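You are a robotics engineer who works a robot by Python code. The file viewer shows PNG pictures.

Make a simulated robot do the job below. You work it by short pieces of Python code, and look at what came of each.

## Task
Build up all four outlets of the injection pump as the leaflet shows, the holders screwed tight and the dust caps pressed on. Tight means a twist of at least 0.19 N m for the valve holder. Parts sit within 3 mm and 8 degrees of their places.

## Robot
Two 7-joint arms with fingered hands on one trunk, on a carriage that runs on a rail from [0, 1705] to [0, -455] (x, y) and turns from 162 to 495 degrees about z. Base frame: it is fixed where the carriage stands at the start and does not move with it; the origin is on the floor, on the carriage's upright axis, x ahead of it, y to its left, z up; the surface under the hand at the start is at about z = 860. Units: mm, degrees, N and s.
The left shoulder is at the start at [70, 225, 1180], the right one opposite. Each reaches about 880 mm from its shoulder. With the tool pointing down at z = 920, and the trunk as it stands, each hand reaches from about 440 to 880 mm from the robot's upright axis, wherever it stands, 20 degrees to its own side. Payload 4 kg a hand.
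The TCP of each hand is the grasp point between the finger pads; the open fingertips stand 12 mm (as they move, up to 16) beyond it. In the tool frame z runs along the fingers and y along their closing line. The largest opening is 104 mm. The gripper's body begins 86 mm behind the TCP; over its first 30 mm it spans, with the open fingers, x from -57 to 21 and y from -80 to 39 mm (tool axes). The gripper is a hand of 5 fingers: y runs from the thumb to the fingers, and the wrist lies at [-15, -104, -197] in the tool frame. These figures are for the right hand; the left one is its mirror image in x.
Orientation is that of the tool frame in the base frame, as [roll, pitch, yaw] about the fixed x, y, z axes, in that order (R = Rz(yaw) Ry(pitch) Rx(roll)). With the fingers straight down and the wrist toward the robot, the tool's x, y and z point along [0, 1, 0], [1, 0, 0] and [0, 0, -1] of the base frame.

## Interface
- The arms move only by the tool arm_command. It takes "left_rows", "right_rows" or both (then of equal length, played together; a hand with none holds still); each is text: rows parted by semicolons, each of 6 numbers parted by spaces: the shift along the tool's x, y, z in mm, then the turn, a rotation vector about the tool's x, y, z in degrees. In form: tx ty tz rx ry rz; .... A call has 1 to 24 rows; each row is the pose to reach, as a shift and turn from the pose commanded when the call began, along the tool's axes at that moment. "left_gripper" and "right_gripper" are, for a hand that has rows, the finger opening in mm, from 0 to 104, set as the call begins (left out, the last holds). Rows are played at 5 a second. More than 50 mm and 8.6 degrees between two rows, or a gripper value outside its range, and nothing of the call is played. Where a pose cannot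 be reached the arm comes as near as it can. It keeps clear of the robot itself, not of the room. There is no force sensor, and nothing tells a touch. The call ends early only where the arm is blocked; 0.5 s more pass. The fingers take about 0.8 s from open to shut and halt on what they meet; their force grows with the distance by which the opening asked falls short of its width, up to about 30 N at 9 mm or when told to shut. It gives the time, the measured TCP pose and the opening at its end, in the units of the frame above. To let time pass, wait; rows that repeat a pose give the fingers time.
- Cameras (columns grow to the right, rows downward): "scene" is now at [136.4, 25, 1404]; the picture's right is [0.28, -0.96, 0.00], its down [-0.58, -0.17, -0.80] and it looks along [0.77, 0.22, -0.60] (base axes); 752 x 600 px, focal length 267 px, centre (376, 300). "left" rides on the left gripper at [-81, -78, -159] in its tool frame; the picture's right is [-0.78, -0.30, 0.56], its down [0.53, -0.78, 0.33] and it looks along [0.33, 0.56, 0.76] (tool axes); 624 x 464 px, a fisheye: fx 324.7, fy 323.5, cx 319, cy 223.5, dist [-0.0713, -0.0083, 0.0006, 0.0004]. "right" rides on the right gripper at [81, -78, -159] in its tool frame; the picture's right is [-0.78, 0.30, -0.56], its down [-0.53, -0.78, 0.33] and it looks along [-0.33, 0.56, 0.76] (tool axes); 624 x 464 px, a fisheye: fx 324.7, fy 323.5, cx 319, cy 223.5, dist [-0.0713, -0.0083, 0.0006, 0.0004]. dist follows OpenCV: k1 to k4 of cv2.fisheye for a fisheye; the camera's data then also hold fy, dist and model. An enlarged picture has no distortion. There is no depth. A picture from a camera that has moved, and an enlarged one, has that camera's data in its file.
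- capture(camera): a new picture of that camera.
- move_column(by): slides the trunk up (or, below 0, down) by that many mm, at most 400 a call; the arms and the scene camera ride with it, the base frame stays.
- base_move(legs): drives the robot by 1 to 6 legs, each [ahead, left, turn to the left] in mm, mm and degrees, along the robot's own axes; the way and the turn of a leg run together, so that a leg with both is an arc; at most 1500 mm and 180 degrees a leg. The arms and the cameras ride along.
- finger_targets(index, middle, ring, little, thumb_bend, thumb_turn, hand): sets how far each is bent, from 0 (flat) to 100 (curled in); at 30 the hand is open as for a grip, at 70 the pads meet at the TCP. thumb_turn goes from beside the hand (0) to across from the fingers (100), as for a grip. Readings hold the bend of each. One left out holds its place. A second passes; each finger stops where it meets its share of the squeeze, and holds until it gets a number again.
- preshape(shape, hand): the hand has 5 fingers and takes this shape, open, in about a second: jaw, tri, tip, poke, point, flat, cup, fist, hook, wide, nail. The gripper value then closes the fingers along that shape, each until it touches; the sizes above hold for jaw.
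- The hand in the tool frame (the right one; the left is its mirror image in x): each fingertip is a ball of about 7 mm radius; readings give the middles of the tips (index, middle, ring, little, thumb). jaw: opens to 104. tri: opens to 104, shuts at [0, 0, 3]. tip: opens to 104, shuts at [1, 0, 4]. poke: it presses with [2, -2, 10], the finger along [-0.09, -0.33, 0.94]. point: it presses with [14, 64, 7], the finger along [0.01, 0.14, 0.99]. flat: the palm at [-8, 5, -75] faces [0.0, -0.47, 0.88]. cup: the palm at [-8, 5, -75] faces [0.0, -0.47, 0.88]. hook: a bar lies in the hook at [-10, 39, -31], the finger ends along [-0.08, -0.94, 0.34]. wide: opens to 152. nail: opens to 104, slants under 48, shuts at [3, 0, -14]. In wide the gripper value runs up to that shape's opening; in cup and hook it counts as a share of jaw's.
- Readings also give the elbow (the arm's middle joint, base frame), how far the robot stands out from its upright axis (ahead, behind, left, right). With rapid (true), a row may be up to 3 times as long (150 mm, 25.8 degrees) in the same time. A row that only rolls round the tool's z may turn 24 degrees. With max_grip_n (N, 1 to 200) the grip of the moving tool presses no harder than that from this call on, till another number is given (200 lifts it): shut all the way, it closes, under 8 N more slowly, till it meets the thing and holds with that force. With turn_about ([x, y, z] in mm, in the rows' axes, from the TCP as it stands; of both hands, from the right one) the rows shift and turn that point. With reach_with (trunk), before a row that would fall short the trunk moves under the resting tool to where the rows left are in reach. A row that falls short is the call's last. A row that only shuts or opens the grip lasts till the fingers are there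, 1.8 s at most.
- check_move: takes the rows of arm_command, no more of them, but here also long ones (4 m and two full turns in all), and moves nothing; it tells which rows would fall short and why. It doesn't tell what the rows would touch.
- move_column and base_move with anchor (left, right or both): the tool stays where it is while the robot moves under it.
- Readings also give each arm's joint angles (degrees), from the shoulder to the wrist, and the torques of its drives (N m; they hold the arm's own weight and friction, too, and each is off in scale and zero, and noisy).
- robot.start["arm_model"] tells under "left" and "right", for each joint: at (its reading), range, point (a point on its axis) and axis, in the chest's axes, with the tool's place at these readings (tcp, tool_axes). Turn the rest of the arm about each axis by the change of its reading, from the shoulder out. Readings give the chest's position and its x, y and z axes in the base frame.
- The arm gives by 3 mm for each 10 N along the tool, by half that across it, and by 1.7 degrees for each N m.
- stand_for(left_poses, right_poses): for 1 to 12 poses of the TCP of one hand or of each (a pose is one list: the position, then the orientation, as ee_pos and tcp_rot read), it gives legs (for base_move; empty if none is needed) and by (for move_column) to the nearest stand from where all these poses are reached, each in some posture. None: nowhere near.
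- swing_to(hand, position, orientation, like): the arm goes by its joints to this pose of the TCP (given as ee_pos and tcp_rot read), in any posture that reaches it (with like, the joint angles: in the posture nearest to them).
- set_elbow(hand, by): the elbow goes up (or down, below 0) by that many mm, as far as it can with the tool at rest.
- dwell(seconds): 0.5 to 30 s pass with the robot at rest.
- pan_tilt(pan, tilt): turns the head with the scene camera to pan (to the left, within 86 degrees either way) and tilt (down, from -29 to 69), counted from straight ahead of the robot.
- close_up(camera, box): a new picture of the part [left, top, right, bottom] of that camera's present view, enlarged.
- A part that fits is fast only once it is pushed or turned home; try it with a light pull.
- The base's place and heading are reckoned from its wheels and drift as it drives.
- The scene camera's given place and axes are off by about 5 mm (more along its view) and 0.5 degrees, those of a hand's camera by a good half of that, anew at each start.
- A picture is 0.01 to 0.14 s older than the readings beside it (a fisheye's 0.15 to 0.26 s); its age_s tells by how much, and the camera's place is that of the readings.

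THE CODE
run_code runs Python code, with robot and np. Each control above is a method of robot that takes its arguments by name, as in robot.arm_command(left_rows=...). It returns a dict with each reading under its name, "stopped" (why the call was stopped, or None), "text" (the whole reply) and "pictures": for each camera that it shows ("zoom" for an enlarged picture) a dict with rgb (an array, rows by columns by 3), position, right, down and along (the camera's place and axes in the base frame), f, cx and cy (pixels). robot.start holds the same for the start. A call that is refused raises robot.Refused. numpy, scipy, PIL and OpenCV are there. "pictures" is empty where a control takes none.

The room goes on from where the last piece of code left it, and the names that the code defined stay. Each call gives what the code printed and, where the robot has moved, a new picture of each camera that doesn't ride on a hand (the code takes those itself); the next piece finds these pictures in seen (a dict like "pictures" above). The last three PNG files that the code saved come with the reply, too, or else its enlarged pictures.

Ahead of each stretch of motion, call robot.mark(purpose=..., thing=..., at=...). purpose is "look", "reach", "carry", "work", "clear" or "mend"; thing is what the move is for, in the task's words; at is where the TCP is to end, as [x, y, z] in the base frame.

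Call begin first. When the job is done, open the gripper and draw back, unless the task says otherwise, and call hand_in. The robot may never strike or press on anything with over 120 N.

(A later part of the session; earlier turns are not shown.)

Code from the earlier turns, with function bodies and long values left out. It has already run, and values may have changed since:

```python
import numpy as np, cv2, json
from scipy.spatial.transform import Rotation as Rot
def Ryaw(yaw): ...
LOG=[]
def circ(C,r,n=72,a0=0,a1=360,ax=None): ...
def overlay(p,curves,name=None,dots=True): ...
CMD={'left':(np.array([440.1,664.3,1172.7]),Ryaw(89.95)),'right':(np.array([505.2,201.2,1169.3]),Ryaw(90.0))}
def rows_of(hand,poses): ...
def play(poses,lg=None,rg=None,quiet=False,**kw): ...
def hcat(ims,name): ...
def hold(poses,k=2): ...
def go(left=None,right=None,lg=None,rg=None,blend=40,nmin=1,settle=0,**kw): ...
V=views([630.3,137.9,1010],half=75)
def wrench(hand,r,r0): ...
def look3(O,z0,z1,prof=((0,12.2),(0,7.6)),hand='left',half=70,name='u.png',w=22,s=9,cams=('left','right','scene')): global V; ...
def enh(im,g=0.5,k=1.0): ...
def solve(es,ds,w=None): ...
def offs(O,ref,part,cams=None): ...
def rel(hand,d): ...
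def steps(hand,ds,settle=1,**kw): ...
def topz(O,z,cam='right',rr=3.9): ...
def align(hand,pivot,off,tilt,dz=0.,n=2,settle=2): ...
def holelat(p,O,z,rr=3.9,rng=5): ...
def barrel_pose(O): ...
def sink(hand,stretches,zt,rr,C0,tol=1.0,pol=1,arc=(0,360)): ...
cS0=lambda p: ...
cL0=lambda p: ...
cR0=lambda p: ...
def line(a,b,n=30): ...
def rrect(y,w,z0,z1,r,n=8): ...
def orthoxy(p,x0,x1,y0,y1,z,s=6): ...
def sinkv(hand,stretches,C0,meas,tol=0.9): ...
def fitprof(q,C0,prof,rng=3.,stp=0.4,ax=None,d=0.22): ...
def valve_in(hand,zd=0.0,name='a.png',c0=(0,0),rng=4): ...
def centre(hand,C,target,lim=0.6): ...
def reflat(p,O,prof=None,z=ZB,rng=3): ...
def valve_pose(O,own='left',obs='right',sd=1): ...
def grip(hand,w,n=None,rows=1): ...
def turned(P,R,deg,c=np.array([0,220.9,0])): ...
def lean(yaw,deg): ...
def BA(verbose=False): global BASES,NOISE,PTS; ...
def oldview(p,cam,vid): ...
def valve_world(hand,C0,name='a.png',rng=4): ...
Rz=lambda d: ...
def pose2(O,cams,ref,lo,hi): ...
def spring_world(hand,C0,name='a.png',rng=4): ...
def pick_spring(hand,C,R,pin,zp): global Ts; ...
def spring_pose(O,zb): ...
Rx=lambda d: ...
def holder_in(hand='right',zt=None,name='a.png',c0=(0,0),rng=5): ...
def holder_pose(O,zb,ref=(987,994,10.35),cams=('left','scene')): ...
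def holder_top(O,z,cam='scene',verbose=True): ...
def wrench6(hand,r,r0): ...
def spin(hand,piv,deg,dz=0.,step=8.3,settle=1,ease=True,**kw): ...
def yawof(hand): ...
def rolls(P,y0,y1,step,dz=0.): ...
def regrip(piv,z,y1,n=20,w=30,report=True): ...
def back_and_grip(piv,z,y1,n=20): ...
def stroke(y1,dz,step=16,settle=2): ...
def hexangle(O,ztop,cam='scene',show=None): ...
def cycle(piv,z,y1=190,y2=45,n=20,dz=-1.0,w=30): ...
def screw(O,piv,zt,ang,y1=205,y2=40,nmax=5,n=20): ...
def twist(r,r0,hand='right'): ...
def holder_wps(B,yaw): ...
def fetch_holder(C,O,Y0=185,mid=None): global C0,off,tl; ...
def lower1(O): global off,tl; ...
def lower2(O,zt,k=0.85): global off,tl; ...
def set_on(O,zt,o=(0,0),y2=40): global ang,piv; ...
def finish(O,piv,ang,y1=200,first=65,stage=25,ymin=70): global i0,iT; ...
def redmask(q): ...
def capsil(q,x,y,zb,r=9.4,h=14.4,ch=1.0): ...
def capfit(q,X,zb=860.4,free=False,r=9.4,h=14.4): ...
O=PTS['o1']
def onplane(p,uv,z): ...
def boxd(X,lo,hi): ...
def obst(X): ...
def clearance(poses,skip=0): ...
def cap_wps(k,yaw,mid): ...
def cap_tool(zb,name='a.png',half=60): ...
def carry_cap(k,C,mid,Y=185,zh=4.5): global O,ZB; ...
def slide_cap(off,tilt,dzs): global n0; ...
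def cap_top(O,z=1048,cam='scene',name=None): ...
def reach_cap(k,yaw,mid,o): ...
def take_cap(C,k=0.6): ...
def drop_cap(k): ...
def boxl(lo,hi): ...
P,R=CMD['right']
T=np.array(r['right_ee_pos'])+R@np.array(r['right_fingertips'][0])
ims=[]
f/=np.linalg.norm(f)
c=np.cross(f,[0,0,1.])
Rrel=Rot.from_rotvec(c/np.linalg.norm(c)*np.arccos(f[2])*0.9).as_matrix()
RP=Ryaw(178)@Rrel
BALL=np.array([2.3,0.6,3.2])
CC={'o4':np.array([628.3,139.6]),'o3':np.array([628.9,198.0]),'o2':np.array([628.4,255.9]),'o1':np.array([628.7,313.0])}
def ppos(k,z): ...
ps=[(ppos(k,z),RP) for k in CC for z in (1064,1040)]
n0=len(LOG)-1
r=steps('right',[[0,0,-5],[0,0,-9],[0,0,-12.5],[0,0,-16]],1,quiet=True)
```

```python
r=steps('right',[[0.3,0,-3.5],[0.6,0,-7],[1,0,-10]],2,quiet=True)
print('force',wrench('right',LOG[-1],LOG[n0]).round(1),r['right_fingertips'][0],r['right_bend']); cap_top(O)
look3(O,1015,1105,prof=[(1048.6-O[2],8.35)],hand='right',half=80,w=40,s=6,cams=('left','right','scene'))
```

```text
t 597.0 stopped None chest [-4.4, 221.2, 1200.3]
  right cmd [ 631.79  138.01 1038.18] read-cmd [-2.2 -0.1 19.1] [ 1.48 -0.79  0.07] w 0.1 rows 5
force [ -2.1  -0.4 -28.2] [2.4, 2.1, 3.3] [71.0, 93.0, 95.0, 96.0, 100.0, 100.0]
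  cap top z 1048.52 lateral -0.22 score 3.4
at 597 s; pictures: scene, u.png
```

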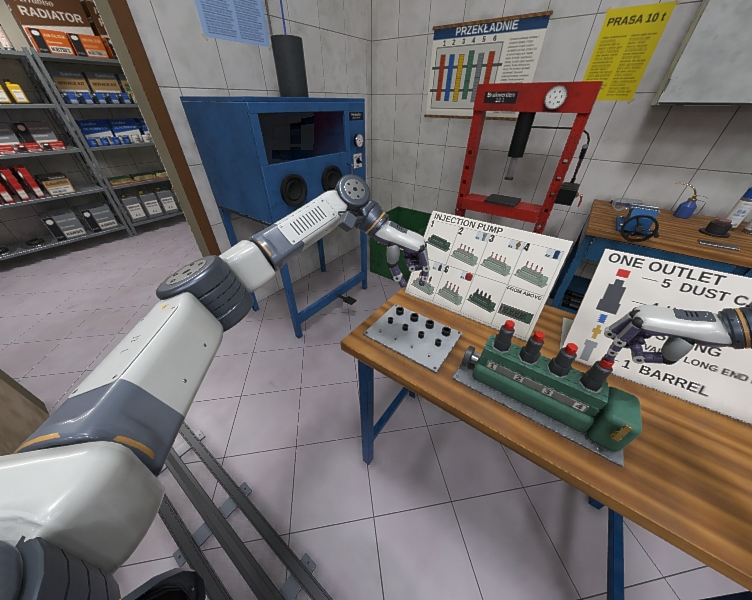

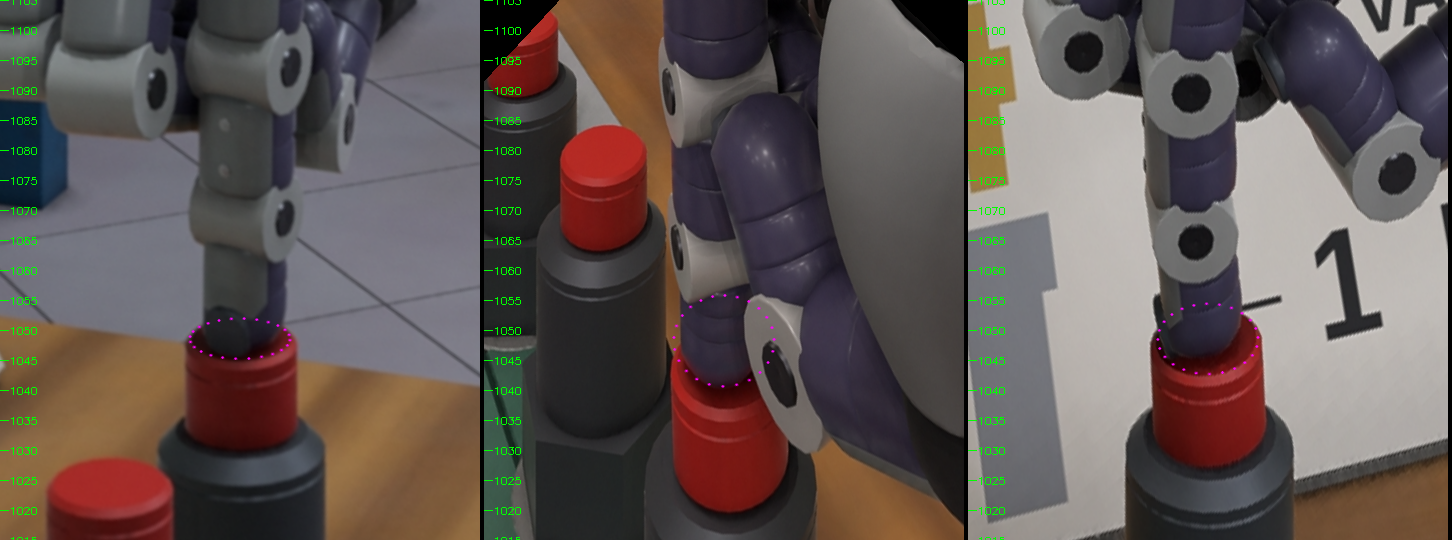

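```python
def press_next(k,dz=-25.0,o=(0,0)):
    global O,n0
    P,R=CMD['right']; O=PTS[k]; H=ppos(k,1061.5)+[o[0],o[1],0]
    robot.mark(purpose='reach',thing='dust cap on outlet %s, to press it home'%k[1],at=[float(x) for x in H])
    r=go(right=[([P[0],P[1],1076],RP,16),([H[0],H[1],1076],RP,25),(H,RP,12)],blend=[8,8],settle=1,quiet=True); n0=len(LOG)-1
    look3(O,1015,1105,prof=[(1048.6-O[2],8.35)],hand='right',half=80,w=40,s=6,cams=('left','right','scene'),name='h%s.png'%k[1]); cap_top(PTS['o4'])
def press_down(k,o=(0,0),dz=-25.):
    robot.mark(purpose='work',thing='dust cap on outlet %s: press it home'%k[1],at=[float(x) for x in ppos(k,1055)])
    r=steps('right',[[o[0],o[1],-5],[o[0],o[1],-10]]+[[o[0]+t,o[1]-.5*t,-10+(dz+10)*t] for t in (1/3,2/3,1)],2,quiet=True)
    print('force',wrench('right',LOG[-1],LOG[n0]).round(1),r['right_fingertips'][0]); cap_top(O)
    look3(O,1015,1105,prof=[(1048.6-O[2],8.35)],hand='right',half=80,w=40,s=6,cams=('left','right','scene'),name='p%s.png'%k[1])
press_next('o3')
```

```text
t 598.9 stopped None chest [-0.2, 220.1, 1197.1]
  right cmd [ 631.39  196.41 1064.18] read-cmd [-0.1 -1.4 -1. ] [0.1  0.04 0.38] w 0.1 rows 8
  cap top z 1048.80 lateral 0.32 score 4.3
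at 599 s; pictures: scene, h3.png
```

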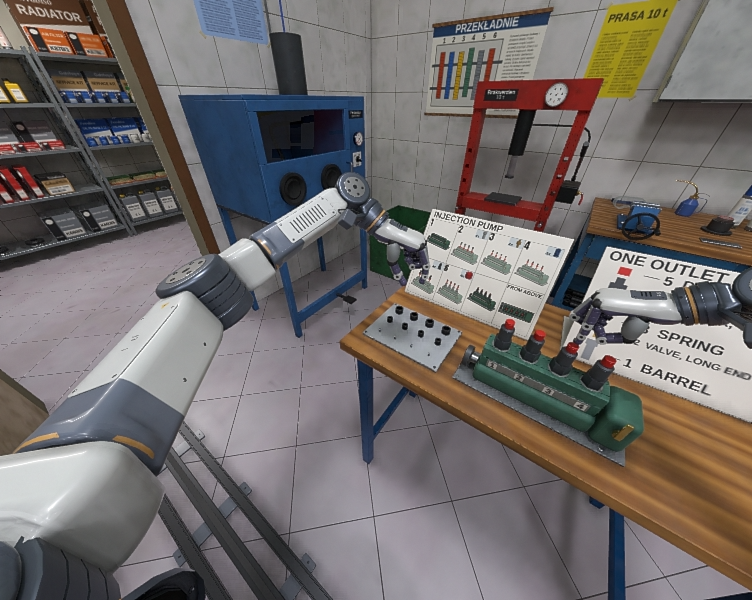

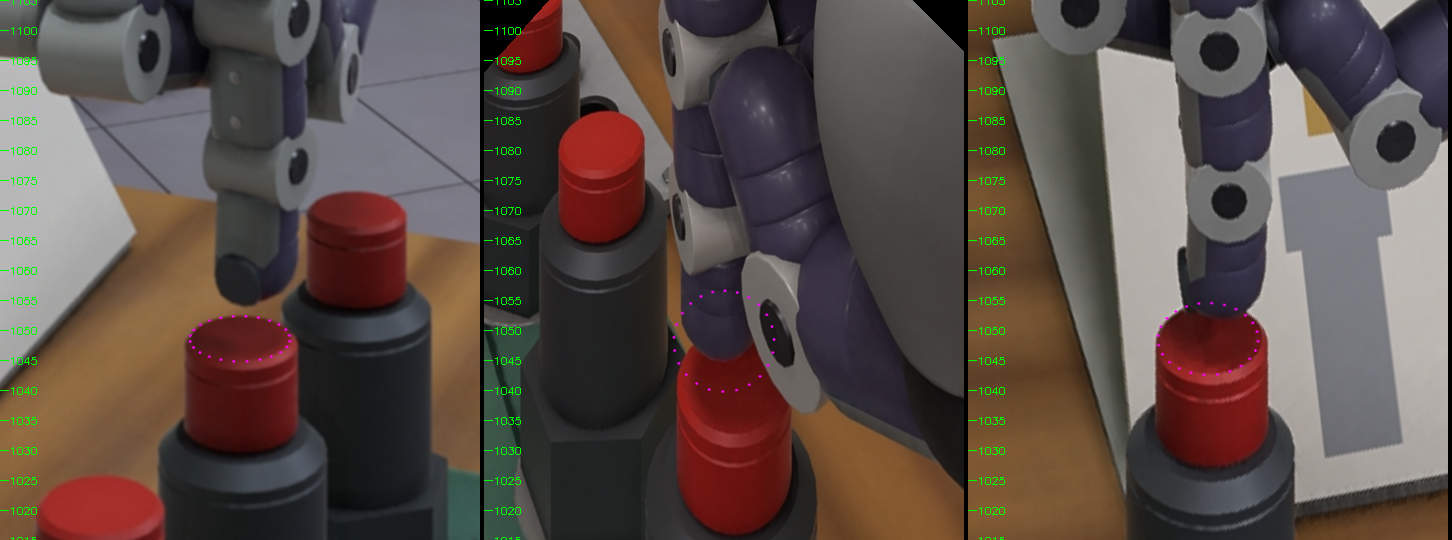

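```python
press_down('o3',(1.6,1.0),-24.5)
press_next('o2',o=(1.0,0.8))
```

```text
t 600.5 stopped None chest [-3.7, 221.1, 1197.6]
  right cmd [ 633.99  196.91 1039.68] read-cmd [-0.6 -0.5 17.7] [ 1.09 -0.48  0.2 ] w 0.1 rows 7
force [ -1.    1.5 -22.6] [1.7, -1.0, 3.0]
  cap top z 1048.56 lateral 0.43 score 3.3
t 602.3 stopped None chest [-0.8, 220.7, 1189.9]
  right cmd [ 631.89  255.11 1064.18] read-cmd [ 1.3 -2.3  0.3] [0.2  0.03 0.37] w 0.1 rows 8
  cap top z 1048.83 lateral 0.29 score 4.2
at 602 s; pictures: scene, p3.png, h2.png
```

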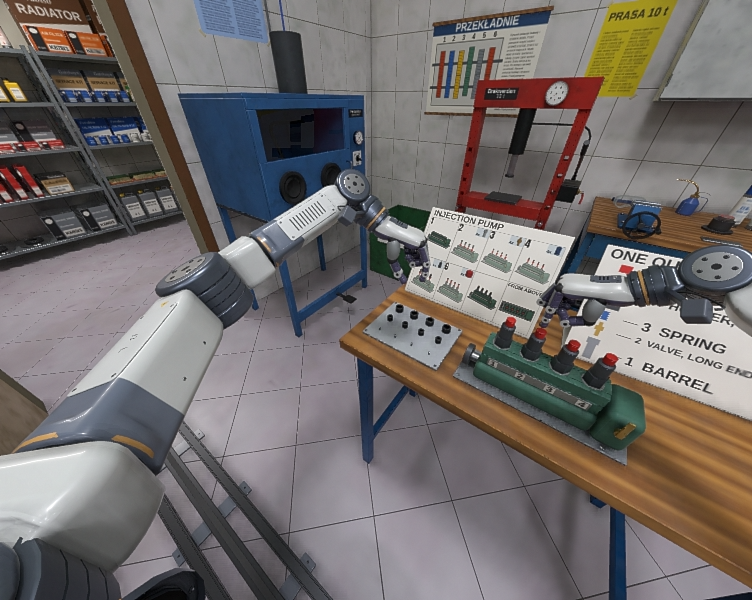

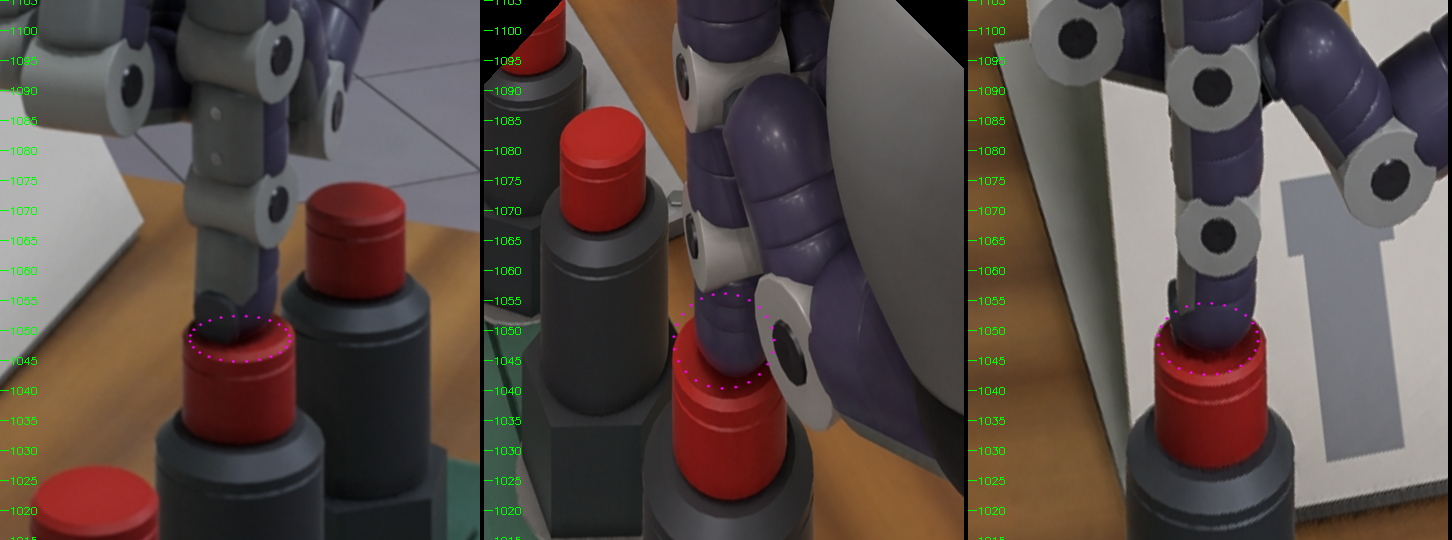

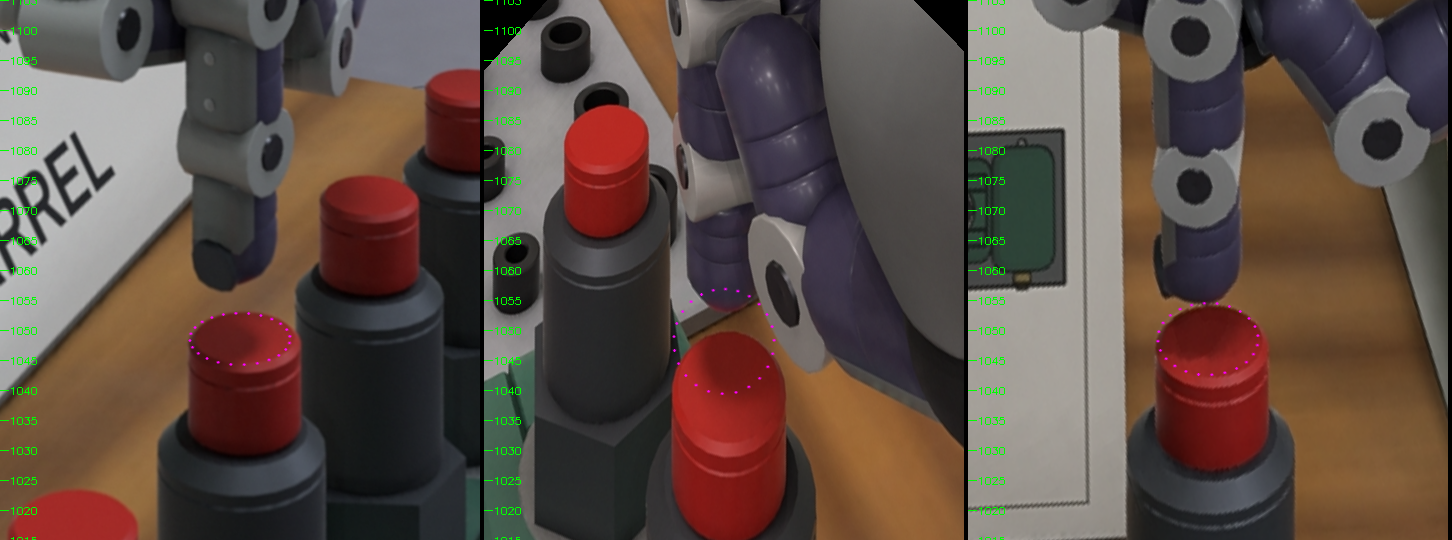

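```python
press_down('o2',(-0.9,-1.0),-27)
press_next('o1',o=(0.5,0.5))
```

```text
t 603.7 stopped None chest [-3.7, 221.3, 1190.7]
  right cmd [ 631.99  253.61 1037.18] read-cmd [-0.8 -1.4 19.3] [ 1.39 -0.49  0.18] w 0.1 rows 7
force [ -0.6   2.4 -26.7] [1.6, 1.9, 2.9]
  cap top z 1048.21 lateral 0.28 score 2.9
t 605.6 stopped None chest [-0.4, 220.6, 1189.5]
  right cmd [ 631.69  311.91 1064.18] read-cmd [ 0.9 -0.   1.1] [0.2  0.03 0.37] w 0.1 rows 8
  cap top z 1048.84 lateral 0.25 score 4.2
at 606 s; pictures: scene, p2.png, h1.png
```

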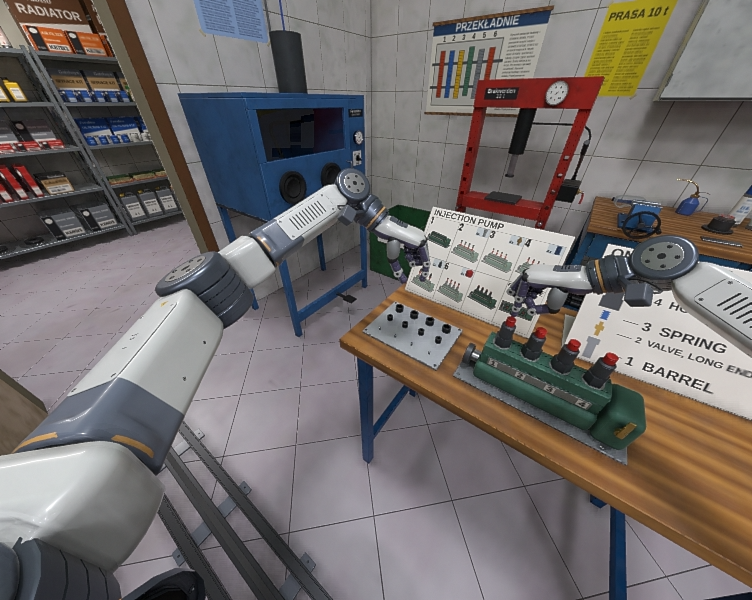

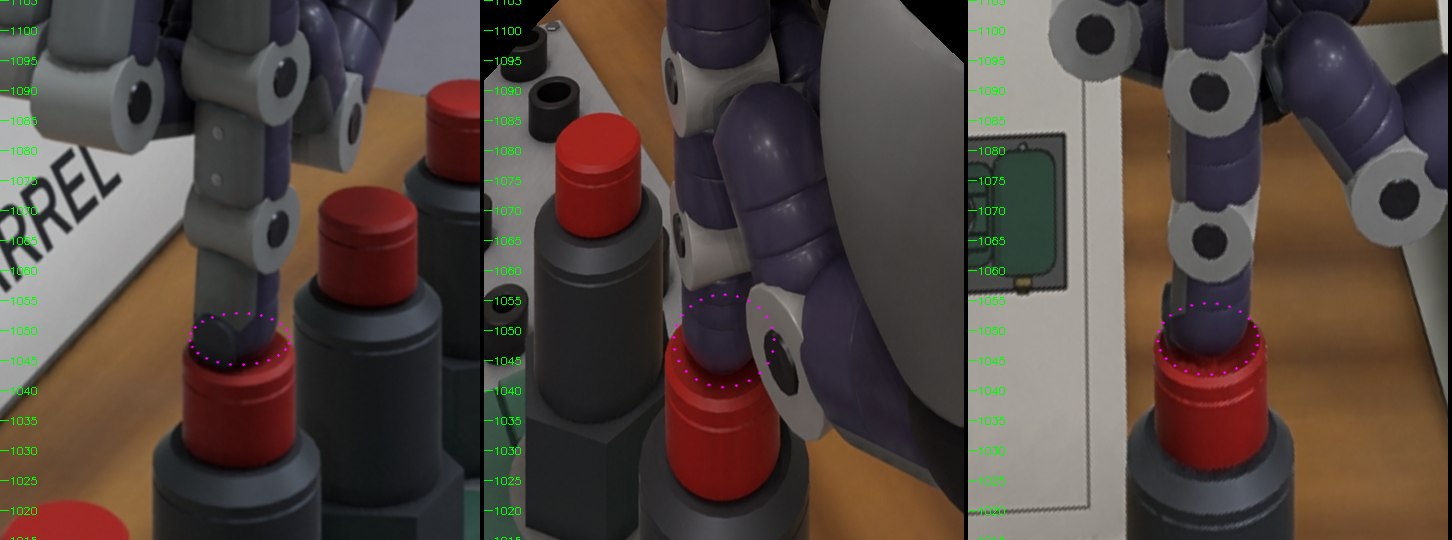

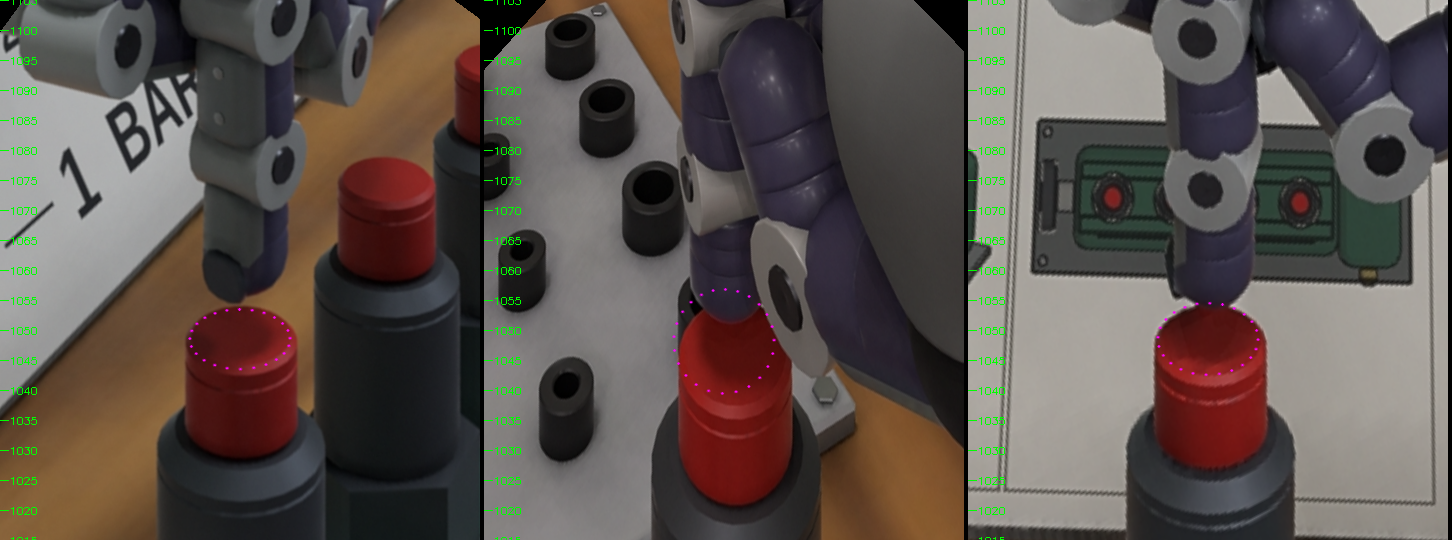

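```python
press_down('o1',(0,0),-26.5)
P,R=CMD['right']
robot.mark(purpose='reach',thing='dust cap on outlet 1, to try it with a light pull',at=[628.7,313.,1047.])
r=go(right=[([P[0],P[1],1070],RP,16),([628.7,313.,1082],180,16)],blend=[6],quiet=True)
r=robot.preshape(shape='tri',hand='right'); print(r['right_fingertips'],r['right_gripper_width'])
for k in CC: cap_top(PTS[k])
```

```text
t 607.5 stopped None chest [-3.7, 221.5, 1191.1]
  right cmd [ 632.69  311.41 1037.68] read-cmd [-1.   1.6 19.7] [ 1.49 -0.49  0.17] w 0.1 rows 7
force [ -1.2  -0.5 -25.6] [2.1, 0.7, 3.3]
  cap top z 1048.44 lateral 0.33 score 3.3
t 609.7 stopped None chest [0.2, 222.0, 1190.5]
  right cmd [ 628.7  313.  1082. ] read-cmd [ 0.9 -0.8  1.3] [-0.  -0.1  0. ] w 0.1 rows 9
[[8.0, 55.9, 4.1], [-8.3, 53.3, 5.0], [-25.7, -6.8, -55.3], [-36.1, -8.0, -61.8], [0.1, -55.7, 2.0]] 94.4
  cap top z 1048.83 lateral 0.27 score 4.1
  cap top z 1048.84 lateral 0.38 score 4.1
  cap top z 1048.86 lateral 0.40 score 2.9
  cap top z 1048.93 lateral 0.51 score 3.7
at 611 s; pictures: scene, p1.png
```

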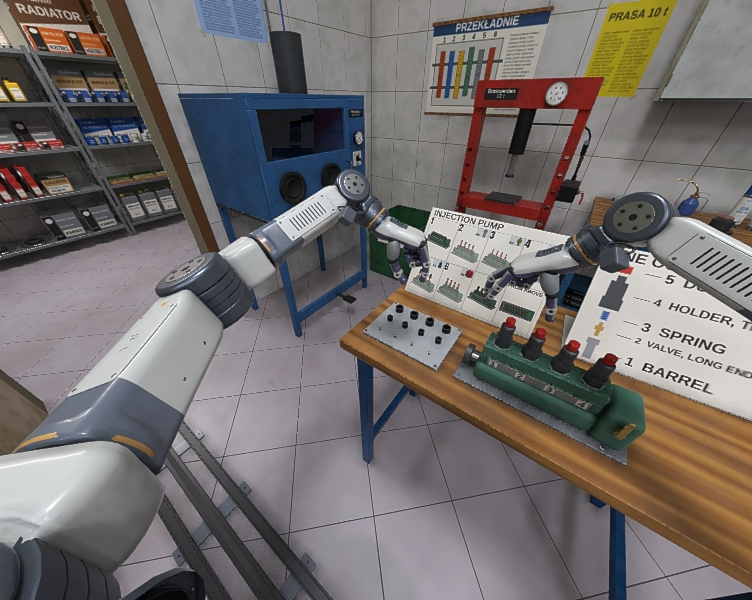

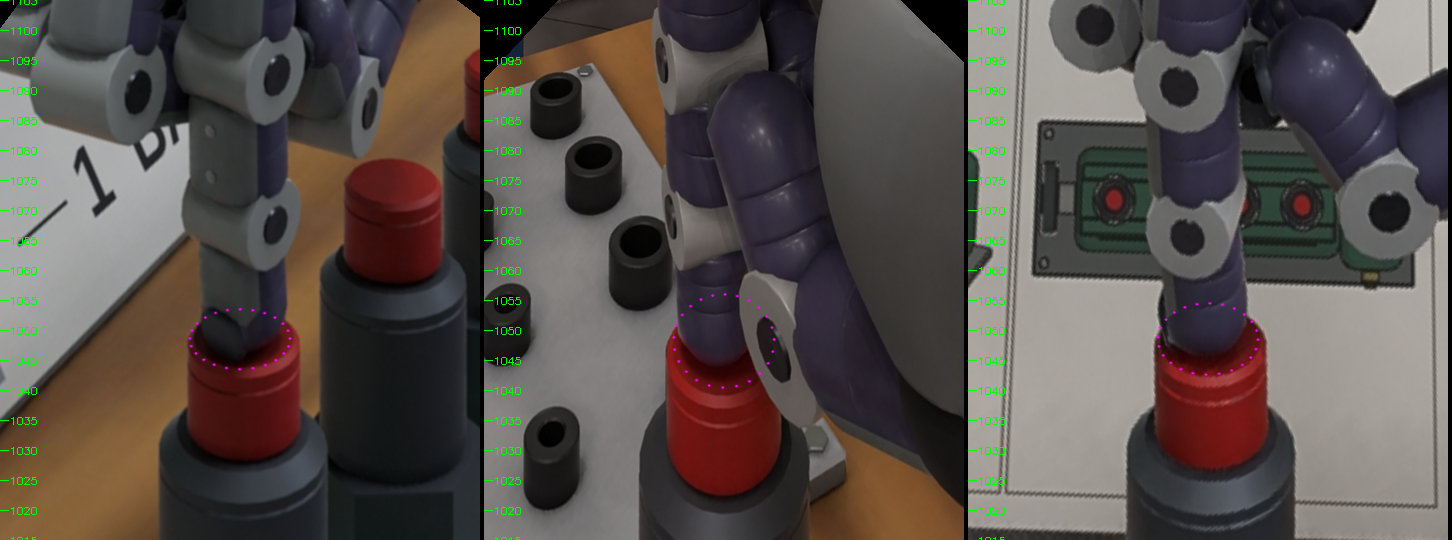

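```python
def try_cap(k,first=False):
    global O,n0
    O=PTS[k]; P,R=CMD['right']; H=np.array([*CC[k],1047.5]); R1=Ryaw(180)
    robot.mark(purpose='reach',thing='dust cap on outlet %s, to try it with a light pull'%k[1],at=[float(x) for x in H])
    if first: r=play(hold({'right':[(P+[0,0,dz],R1) for dz in (-1,-3,-6,-10,-18,-27)]+[(H,R1)]},0),rg=28,quiet=True)
    else: r=go(right=[([P[0],P[1],1072],R1,16),([H[0],H[1],1072],R1,25),(H,R1,14)],blend=[8,8],quiet=True)
    robot.mark(purpose='work',thing='dust cap on outlet %s: light pull'%k[1],at=[float(H[0]),float(H[1]),1051.])
    r=grip('right',0,3,3); n0=len(LOG)-1; z0=cap_top(O)
    r=steps('right',[[0,0,1.5],[0,0,3],[0,0,4]],2,quiet=True)
    print('force',wrench('right',LOG[-1],LOG[n0]).round(1),r['right_fingertips']); z1=cap_top(O); print('cap rose %.2f'%(z1-z0),'hand rose %.1f'%(r['right_ee_pos'][2]-LOG[n0]['right_ee_pos'][2]))
    look3(O,1015,1075,prof=[(1044.8-O[2],6.9),(1033.3-O[2],11.5)],hand='right',half=60,w=24,s=9,cams=('left','right','scene'),name='t%s.png'%k[1])
    return z1-z0
try_cap('o1',True)
```

```text
t 613.0 stopped None chest [0.2, 221.1, 1186.3]
  right cmd [ 628.7  313.  1047.5] read-cmd [-0.6 -1.6  0.9] [ 0.2 -0.2  0.1] w 26.6 rows 7
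t 614.5 stopped None chest [0.1, 221.3, 1186.4]
  right cmd [ 628.7  313.  1047.5] read-cmd [-0.7 -1.4  0.9] [ 0.2 -0.2  0.1] w 11.4 rows 3
[[9.5, 11.7, 3.8], [-8.2, 14.3, 4.0], [-25.1, -6.6, -60.3], [-36.4, -8.4, -64.6], [-0.2, -14.4, 3.1]] [66.0, 65.0, 98.0, 99.0, 65.0, 100.0]
  cap top z 1048.92 lateral 0.51 score 3.7
t 615.6 stopped None chest [0.5, 221.2, 1186.3]
  right cmd [ 628.7  313.  1051.5] read-cmd [-0.2 -2.  -2. ] [ 0.1 -0.1  0.1] w 10.6 rows 5
force [1.3 0.1 4.3] [[9.0, 12.3, 3.8], [-8.2, 14.3, 4.0], [-24.8, -5.7, -60.9], [-36.0, -6.8, -66.0], [-0.2, -14.4, 3.1]]
  cap top z 1048.87 lateral 0.49 score 3.7
cap rose -0.05 hand rose 1.1
at 616 s; pictures: scene, t1.png
```

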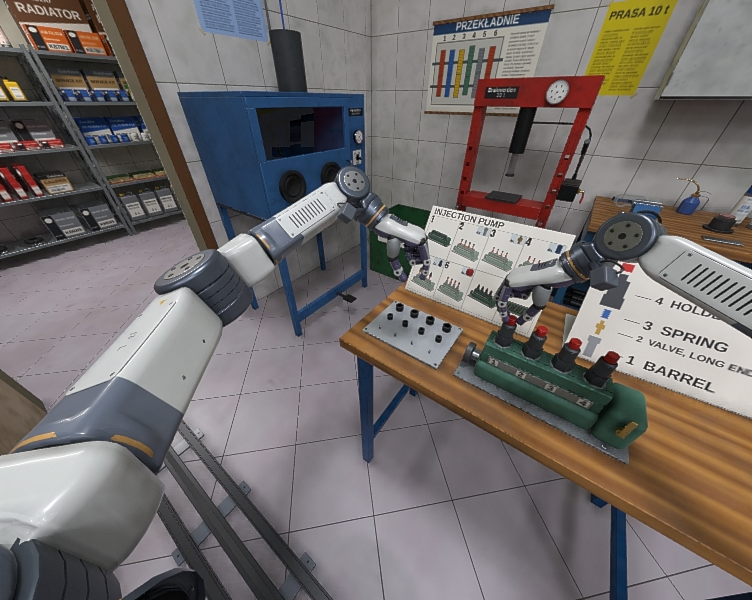

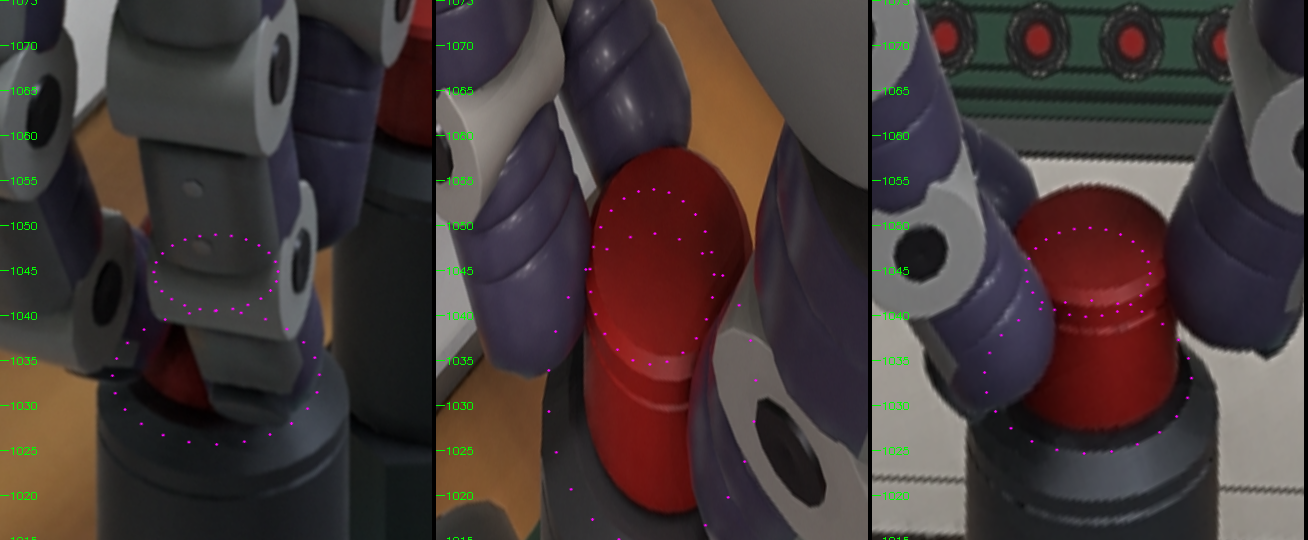

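```python
res={}
for prev,k in (('o1','o2'),('o2','o3'),('o3','o4')):
    P=CMD['right'][0]; robot.mark(purpose='clear',thing='dust cap on outlet '+prev[1],at=[float(P[0]),float(P[1]),1072.])
    r=grip('right',28,None,1); cap_top(PTS[prev])
    res[k]=try_cap(k)
    if res[k]>0.7: break
print(res)
```

```text
t 617.0 stopped None chest [0.1, 221.1, 1186.3]
  right cmd [ 628.7  313.  1051.5] read-cmd [ 0.5 -1.7 -0.5] [ 0.2 -0.2  0.1] w 27.1 rows 1
[[8.9, 20.5, 4.4], [-7.8, 21.1, 3.3], [-24.7, -7.0, -55.6], [-37.5, -7.6, -63.5], [0.3, -21.9, 3.0]] [59.0, 59.0, 95.0, 97.0, 60.0, 100.0]
  cap top z 1048.66 lateral 0.36 score 3.9
t 618.7 stopped None chest [-0.7, 221.7, 1181.5]
  right cmd [ 628.4  255.9 1047.5] read-cmd [ 0.4 -2.6  1.9] [ 0.2 -0.2  0.1] w 26.9 rows 6
t 620.2 stopped None chest [0.1, 221.7, 1179.9]
  right cmd [ 628.4  255.9 1047.5] read-cmd [ 0.8 -0.5  1.5] [ 0.2 -0.2  0.1] w 10.6 rows 3
[[8.1, 10.9, 4.1], [-9.3, 10.8, 4.4], [-25.6, -7.1, -59.5], [-35.6, -8.3, -66.2], [0.0, -15.5, 3.2]] [66.0, 66.0, 98.0, 99.0, 63.0, 100.0]
  cap top z 1048.74 lateral 0.30 score 3.0
t 621.3 stopped None chest [0.5, 221.5, 1179.9]
  right cmd [ 628.4  255.9 1051.5] read-cmd [ 1.2 -0.9  0.7] [ 0.2 -0.2  0.1] w 10.6 rows 5
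force [-1.  -0.6  1.2] [[8.1, 10.9, 4.1], [-9.3, 10.8, 4.4], [-25.6, -7.1, -59.5], [-35.6, -8.3, -66.2], [0.0, -15.5, 3.2]]
  cap top z 1050.21 lateral 0.76 score 2.7
cap rose 1.46 hand rose 3.2
{'o2': np.float64(1.4614738041650526)}
at 621 s; pictures: scene, t2.png
```

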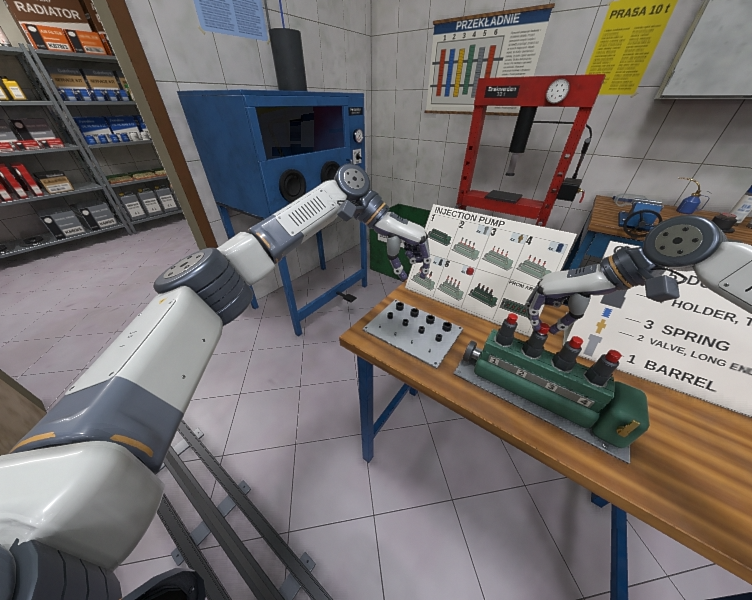

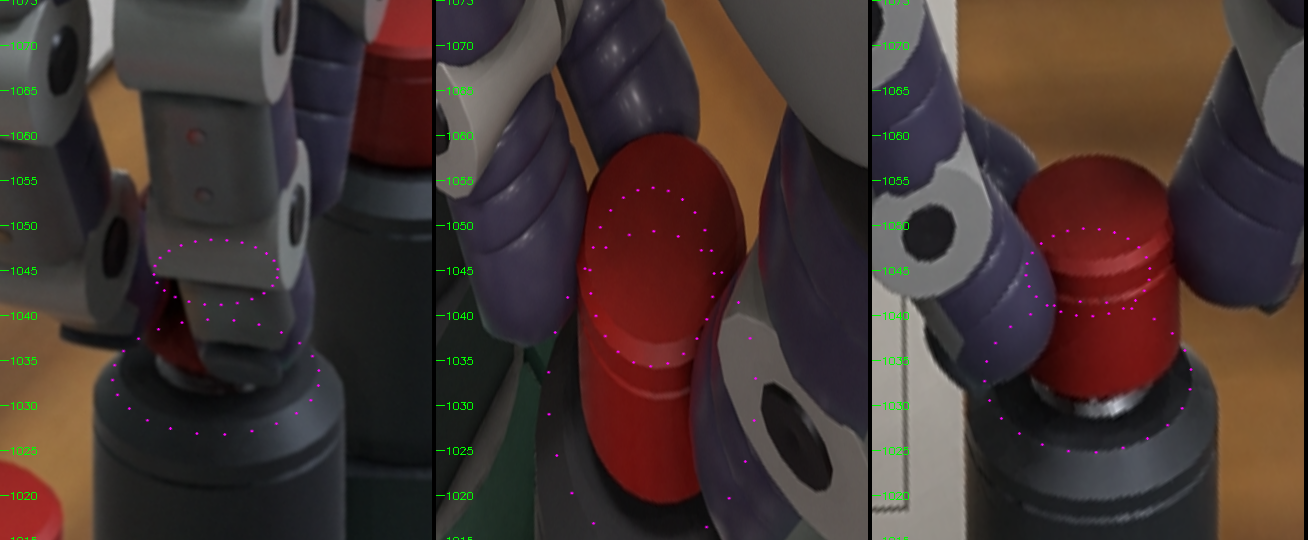

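```python
robot.mark(purpose='mend',thing='dust cap on outlet 2: press it home again',at=[628.4,255.9,1048.])
nf=len(LOG)-1
r=steps('right',[[0,0,-1],[0,0,-3],[0,0,-4],[0.2,0,-8],[0.4,0,-13],[0.6,0,-18]],2,quiet=True,rg=0,max_grip_n=30)
print('force',wrench('right',LOG[-1],LOG[nf]).round(1),r['right_fingertips'],r['right_ee_pos']); cap_top(O)
look3(O,1015,1075,prof=[(1044.8-O[2],6.9),(1033.3-O[2],11.5)],hand='right',half=60,w=24,s=9,cams=('left','right','scene'))
```

```text
t 623.4 stopped None chest [-2.4, 220.4, 1181.3]
  right cmd [ 629.   255.9 1033.5] read-cmd [-1.3 -0.4 11.2] [ 0.6 -0.9  0. ] w 8.0 rows 8
force [  2.9   4.4 -18.5] [[8.1, 8.2, 3.1], [-9.4, 9.9, 4.1], [-25.1, -4.4, -66.5], [-36.7, -4.9, -69.4], [0.8, -13.9, 2.0]] [627.7, 255.5, 1044.7]
  cap top z 1048.63 lateral -0.04 score 3.0
at 623 s; pictures: scene, u.png
```

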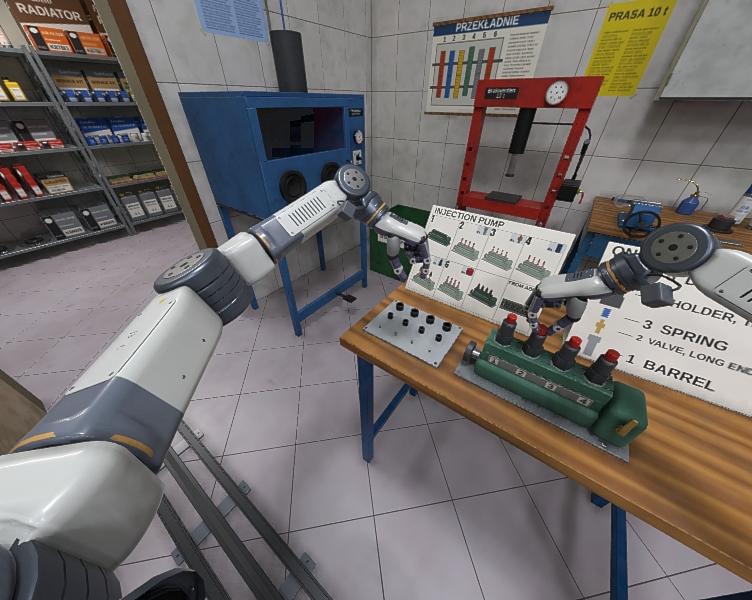

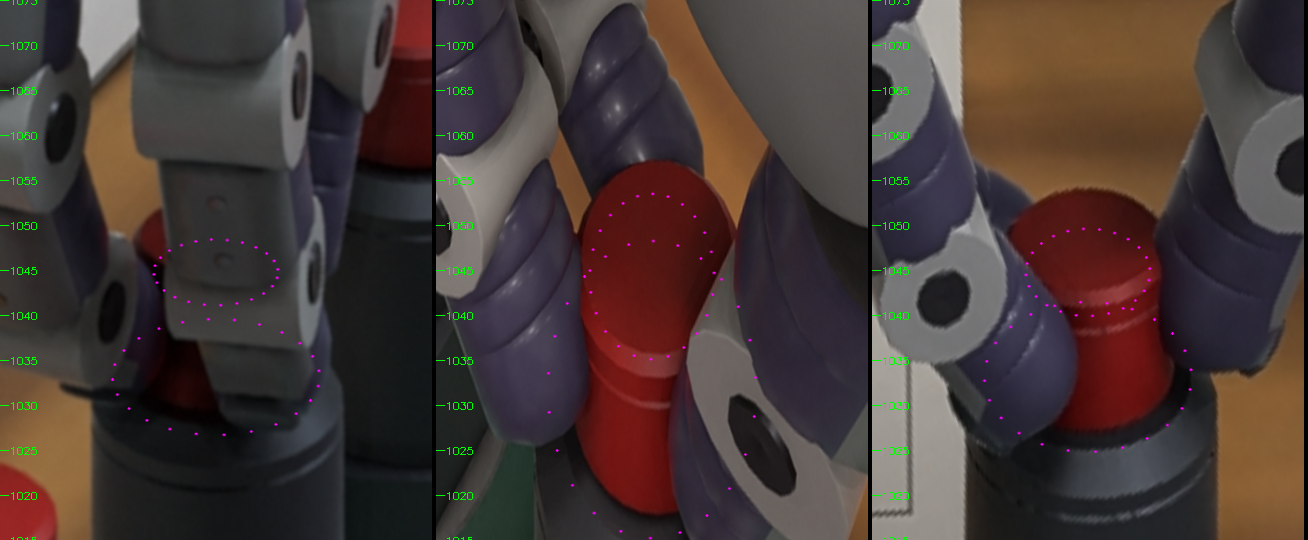

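```python
r=steps('right',[[-0.3,0,5],[-0.6,-0.3,9],[-0.6,-0.5,11.3]],2,quiet=True,rg=0,max_grip_n=2.5)
print('force',wrench('right',LOG[-1],LOG[nf]).round(1),r['right_fingertips'],r['right_ee_pos']); z0=cap_top(O); n0=len(LOG)-1
look3(O,1015,1075,prof=[(1044.8-O[2],6.9),(1033.3-O[2],11.5)],hand='right',half=60,w=24,s=9,cams=('left','right','scene'),name='u0.png')
r=steps('right',[[0,0,1],[0,0,1.8],[0,0,2.5]],2,quiet=True)
print('force',wrench('right',LOG[-1],LOG[n0]).round(1),r['right_ee_pos']); z1=cap_top(O)
look3(O,1015,1075,prof=[(1044.8-O[2],6.9),(1033.3-O[2],11.5)],hand='right',half=60,w=24,s=9,cams=('left','right','scene'))
```

```text
t 624.9 stopped None chest [-0.3, 221.0, 1180.7]
  right cmd [ 628.4  255.4 1044.8] read-cmd [ 0.5 -0.9  3.1] [ 0.1 -0.3  0.1] w 10.6 rows 5
force [ 0.4  1.6 -4.3] [[9.1, 10.7, 4.4], [-9.1, 10.8, 3.6], [-25.8, -5.6, -61.8], [-36.5, -7.8, -67.8], [1.7, -16.5, 2.6]] [628.9, 254.5, 1047.9]
  cap top z 1048.21 lateral 0.38 score 3.1
t 626.1 stopped None chest [0.1, 221.1, 1180.7]
  right cmd [ 628.4  255.4 1047.3] read-cmd [ 0.5 -0.7  0.1] [ 0.1 -0.3  0.1] w 8.9 rows 5
force [-1.9 -0.8  2.4] [628.9, 254.7, 1047.4]
  cap top z 1048.26 lateral 0.64 score 3.2
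at 626 s; pictures: scene, u0.png, u.png
```

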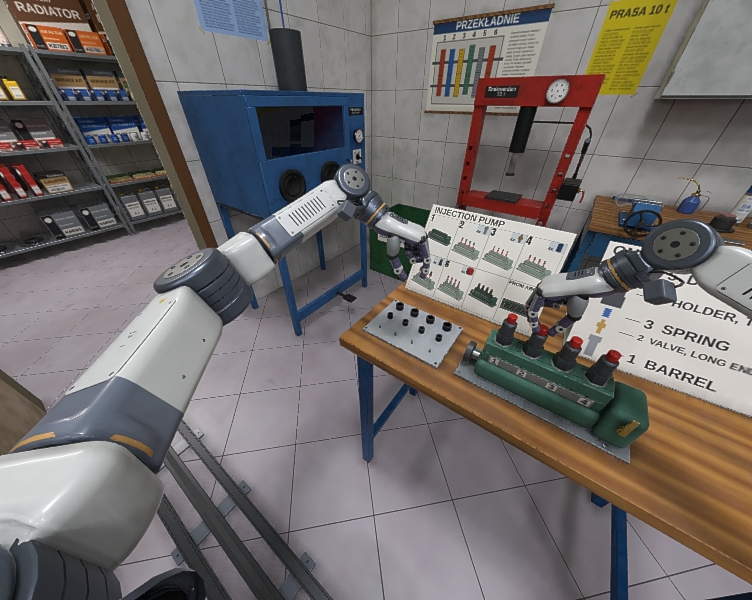

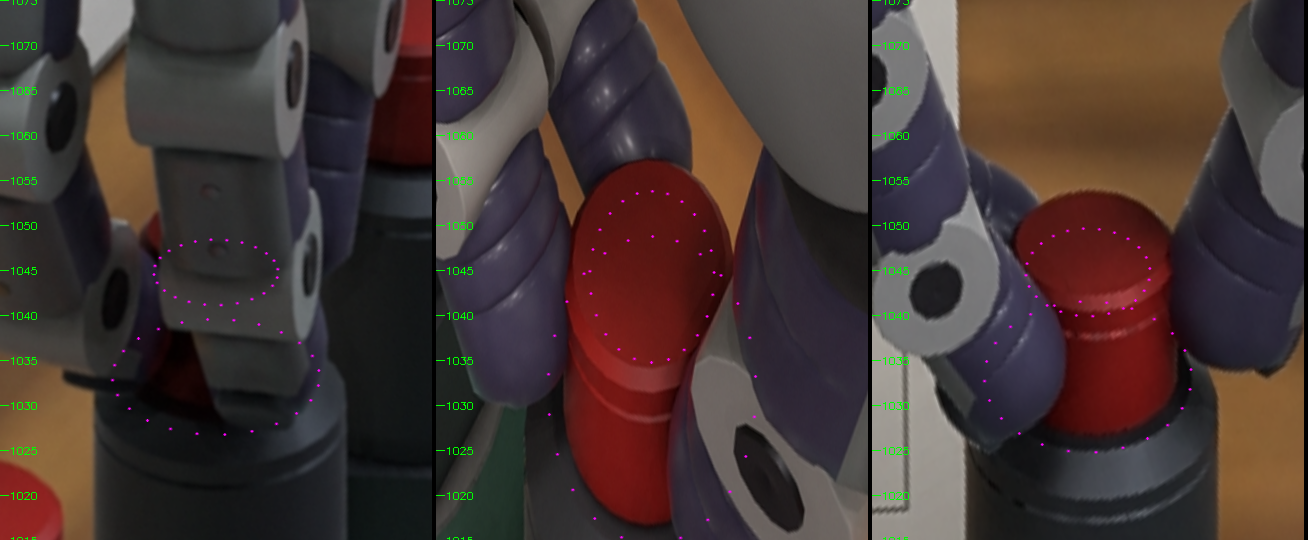

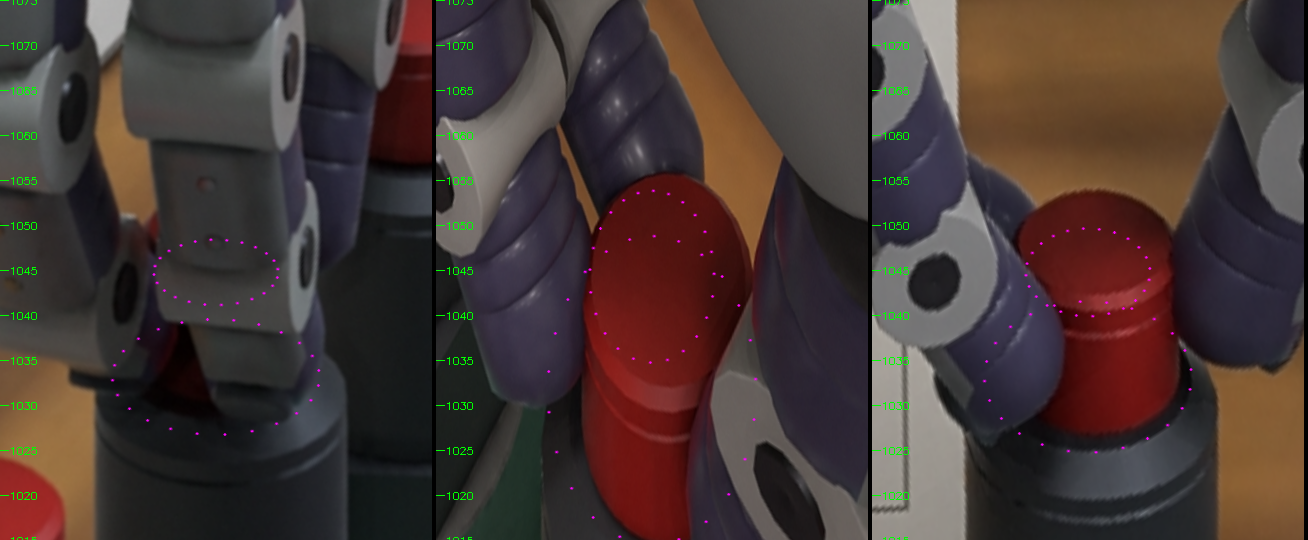

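```python
n1=len(LOG)-1
r=steps('right',[[0,0,1],[0,0,1.8],[0,0,2.5]],2,quiet=True)
print('force',wrench('right',LOG[-1],LOG[n1]).round(1),wrench('right',LOG[-1],LOG[nf]).round(1),r['right_ee_pos']); z1=cap_top(O)
look3(O,1015,1075,prof=[(1044.8-O[2],6.9),(1033.3-O[2],11.5)],hand='right',half=60,w=24,s=9,cams=('left','right','scene'))
```

```text
t 627.2 stopped None chest [0.1, 223.0, 1180.9]
  right cmd [ 628.4  255.4 1049.8] read-cmd [ 0.5 -0.7 -0.5] [ 0.  -0.2  0.1] w 7.7 rows 5
force [ 0.3 -0.2  2.8] [-1.3  0.6  0.8] [628.9, 254.7, 1049.3]
  cap top z 1048.92 lateral 0.79 score 3.2
at 627 s; pictures: scene, u.png
```

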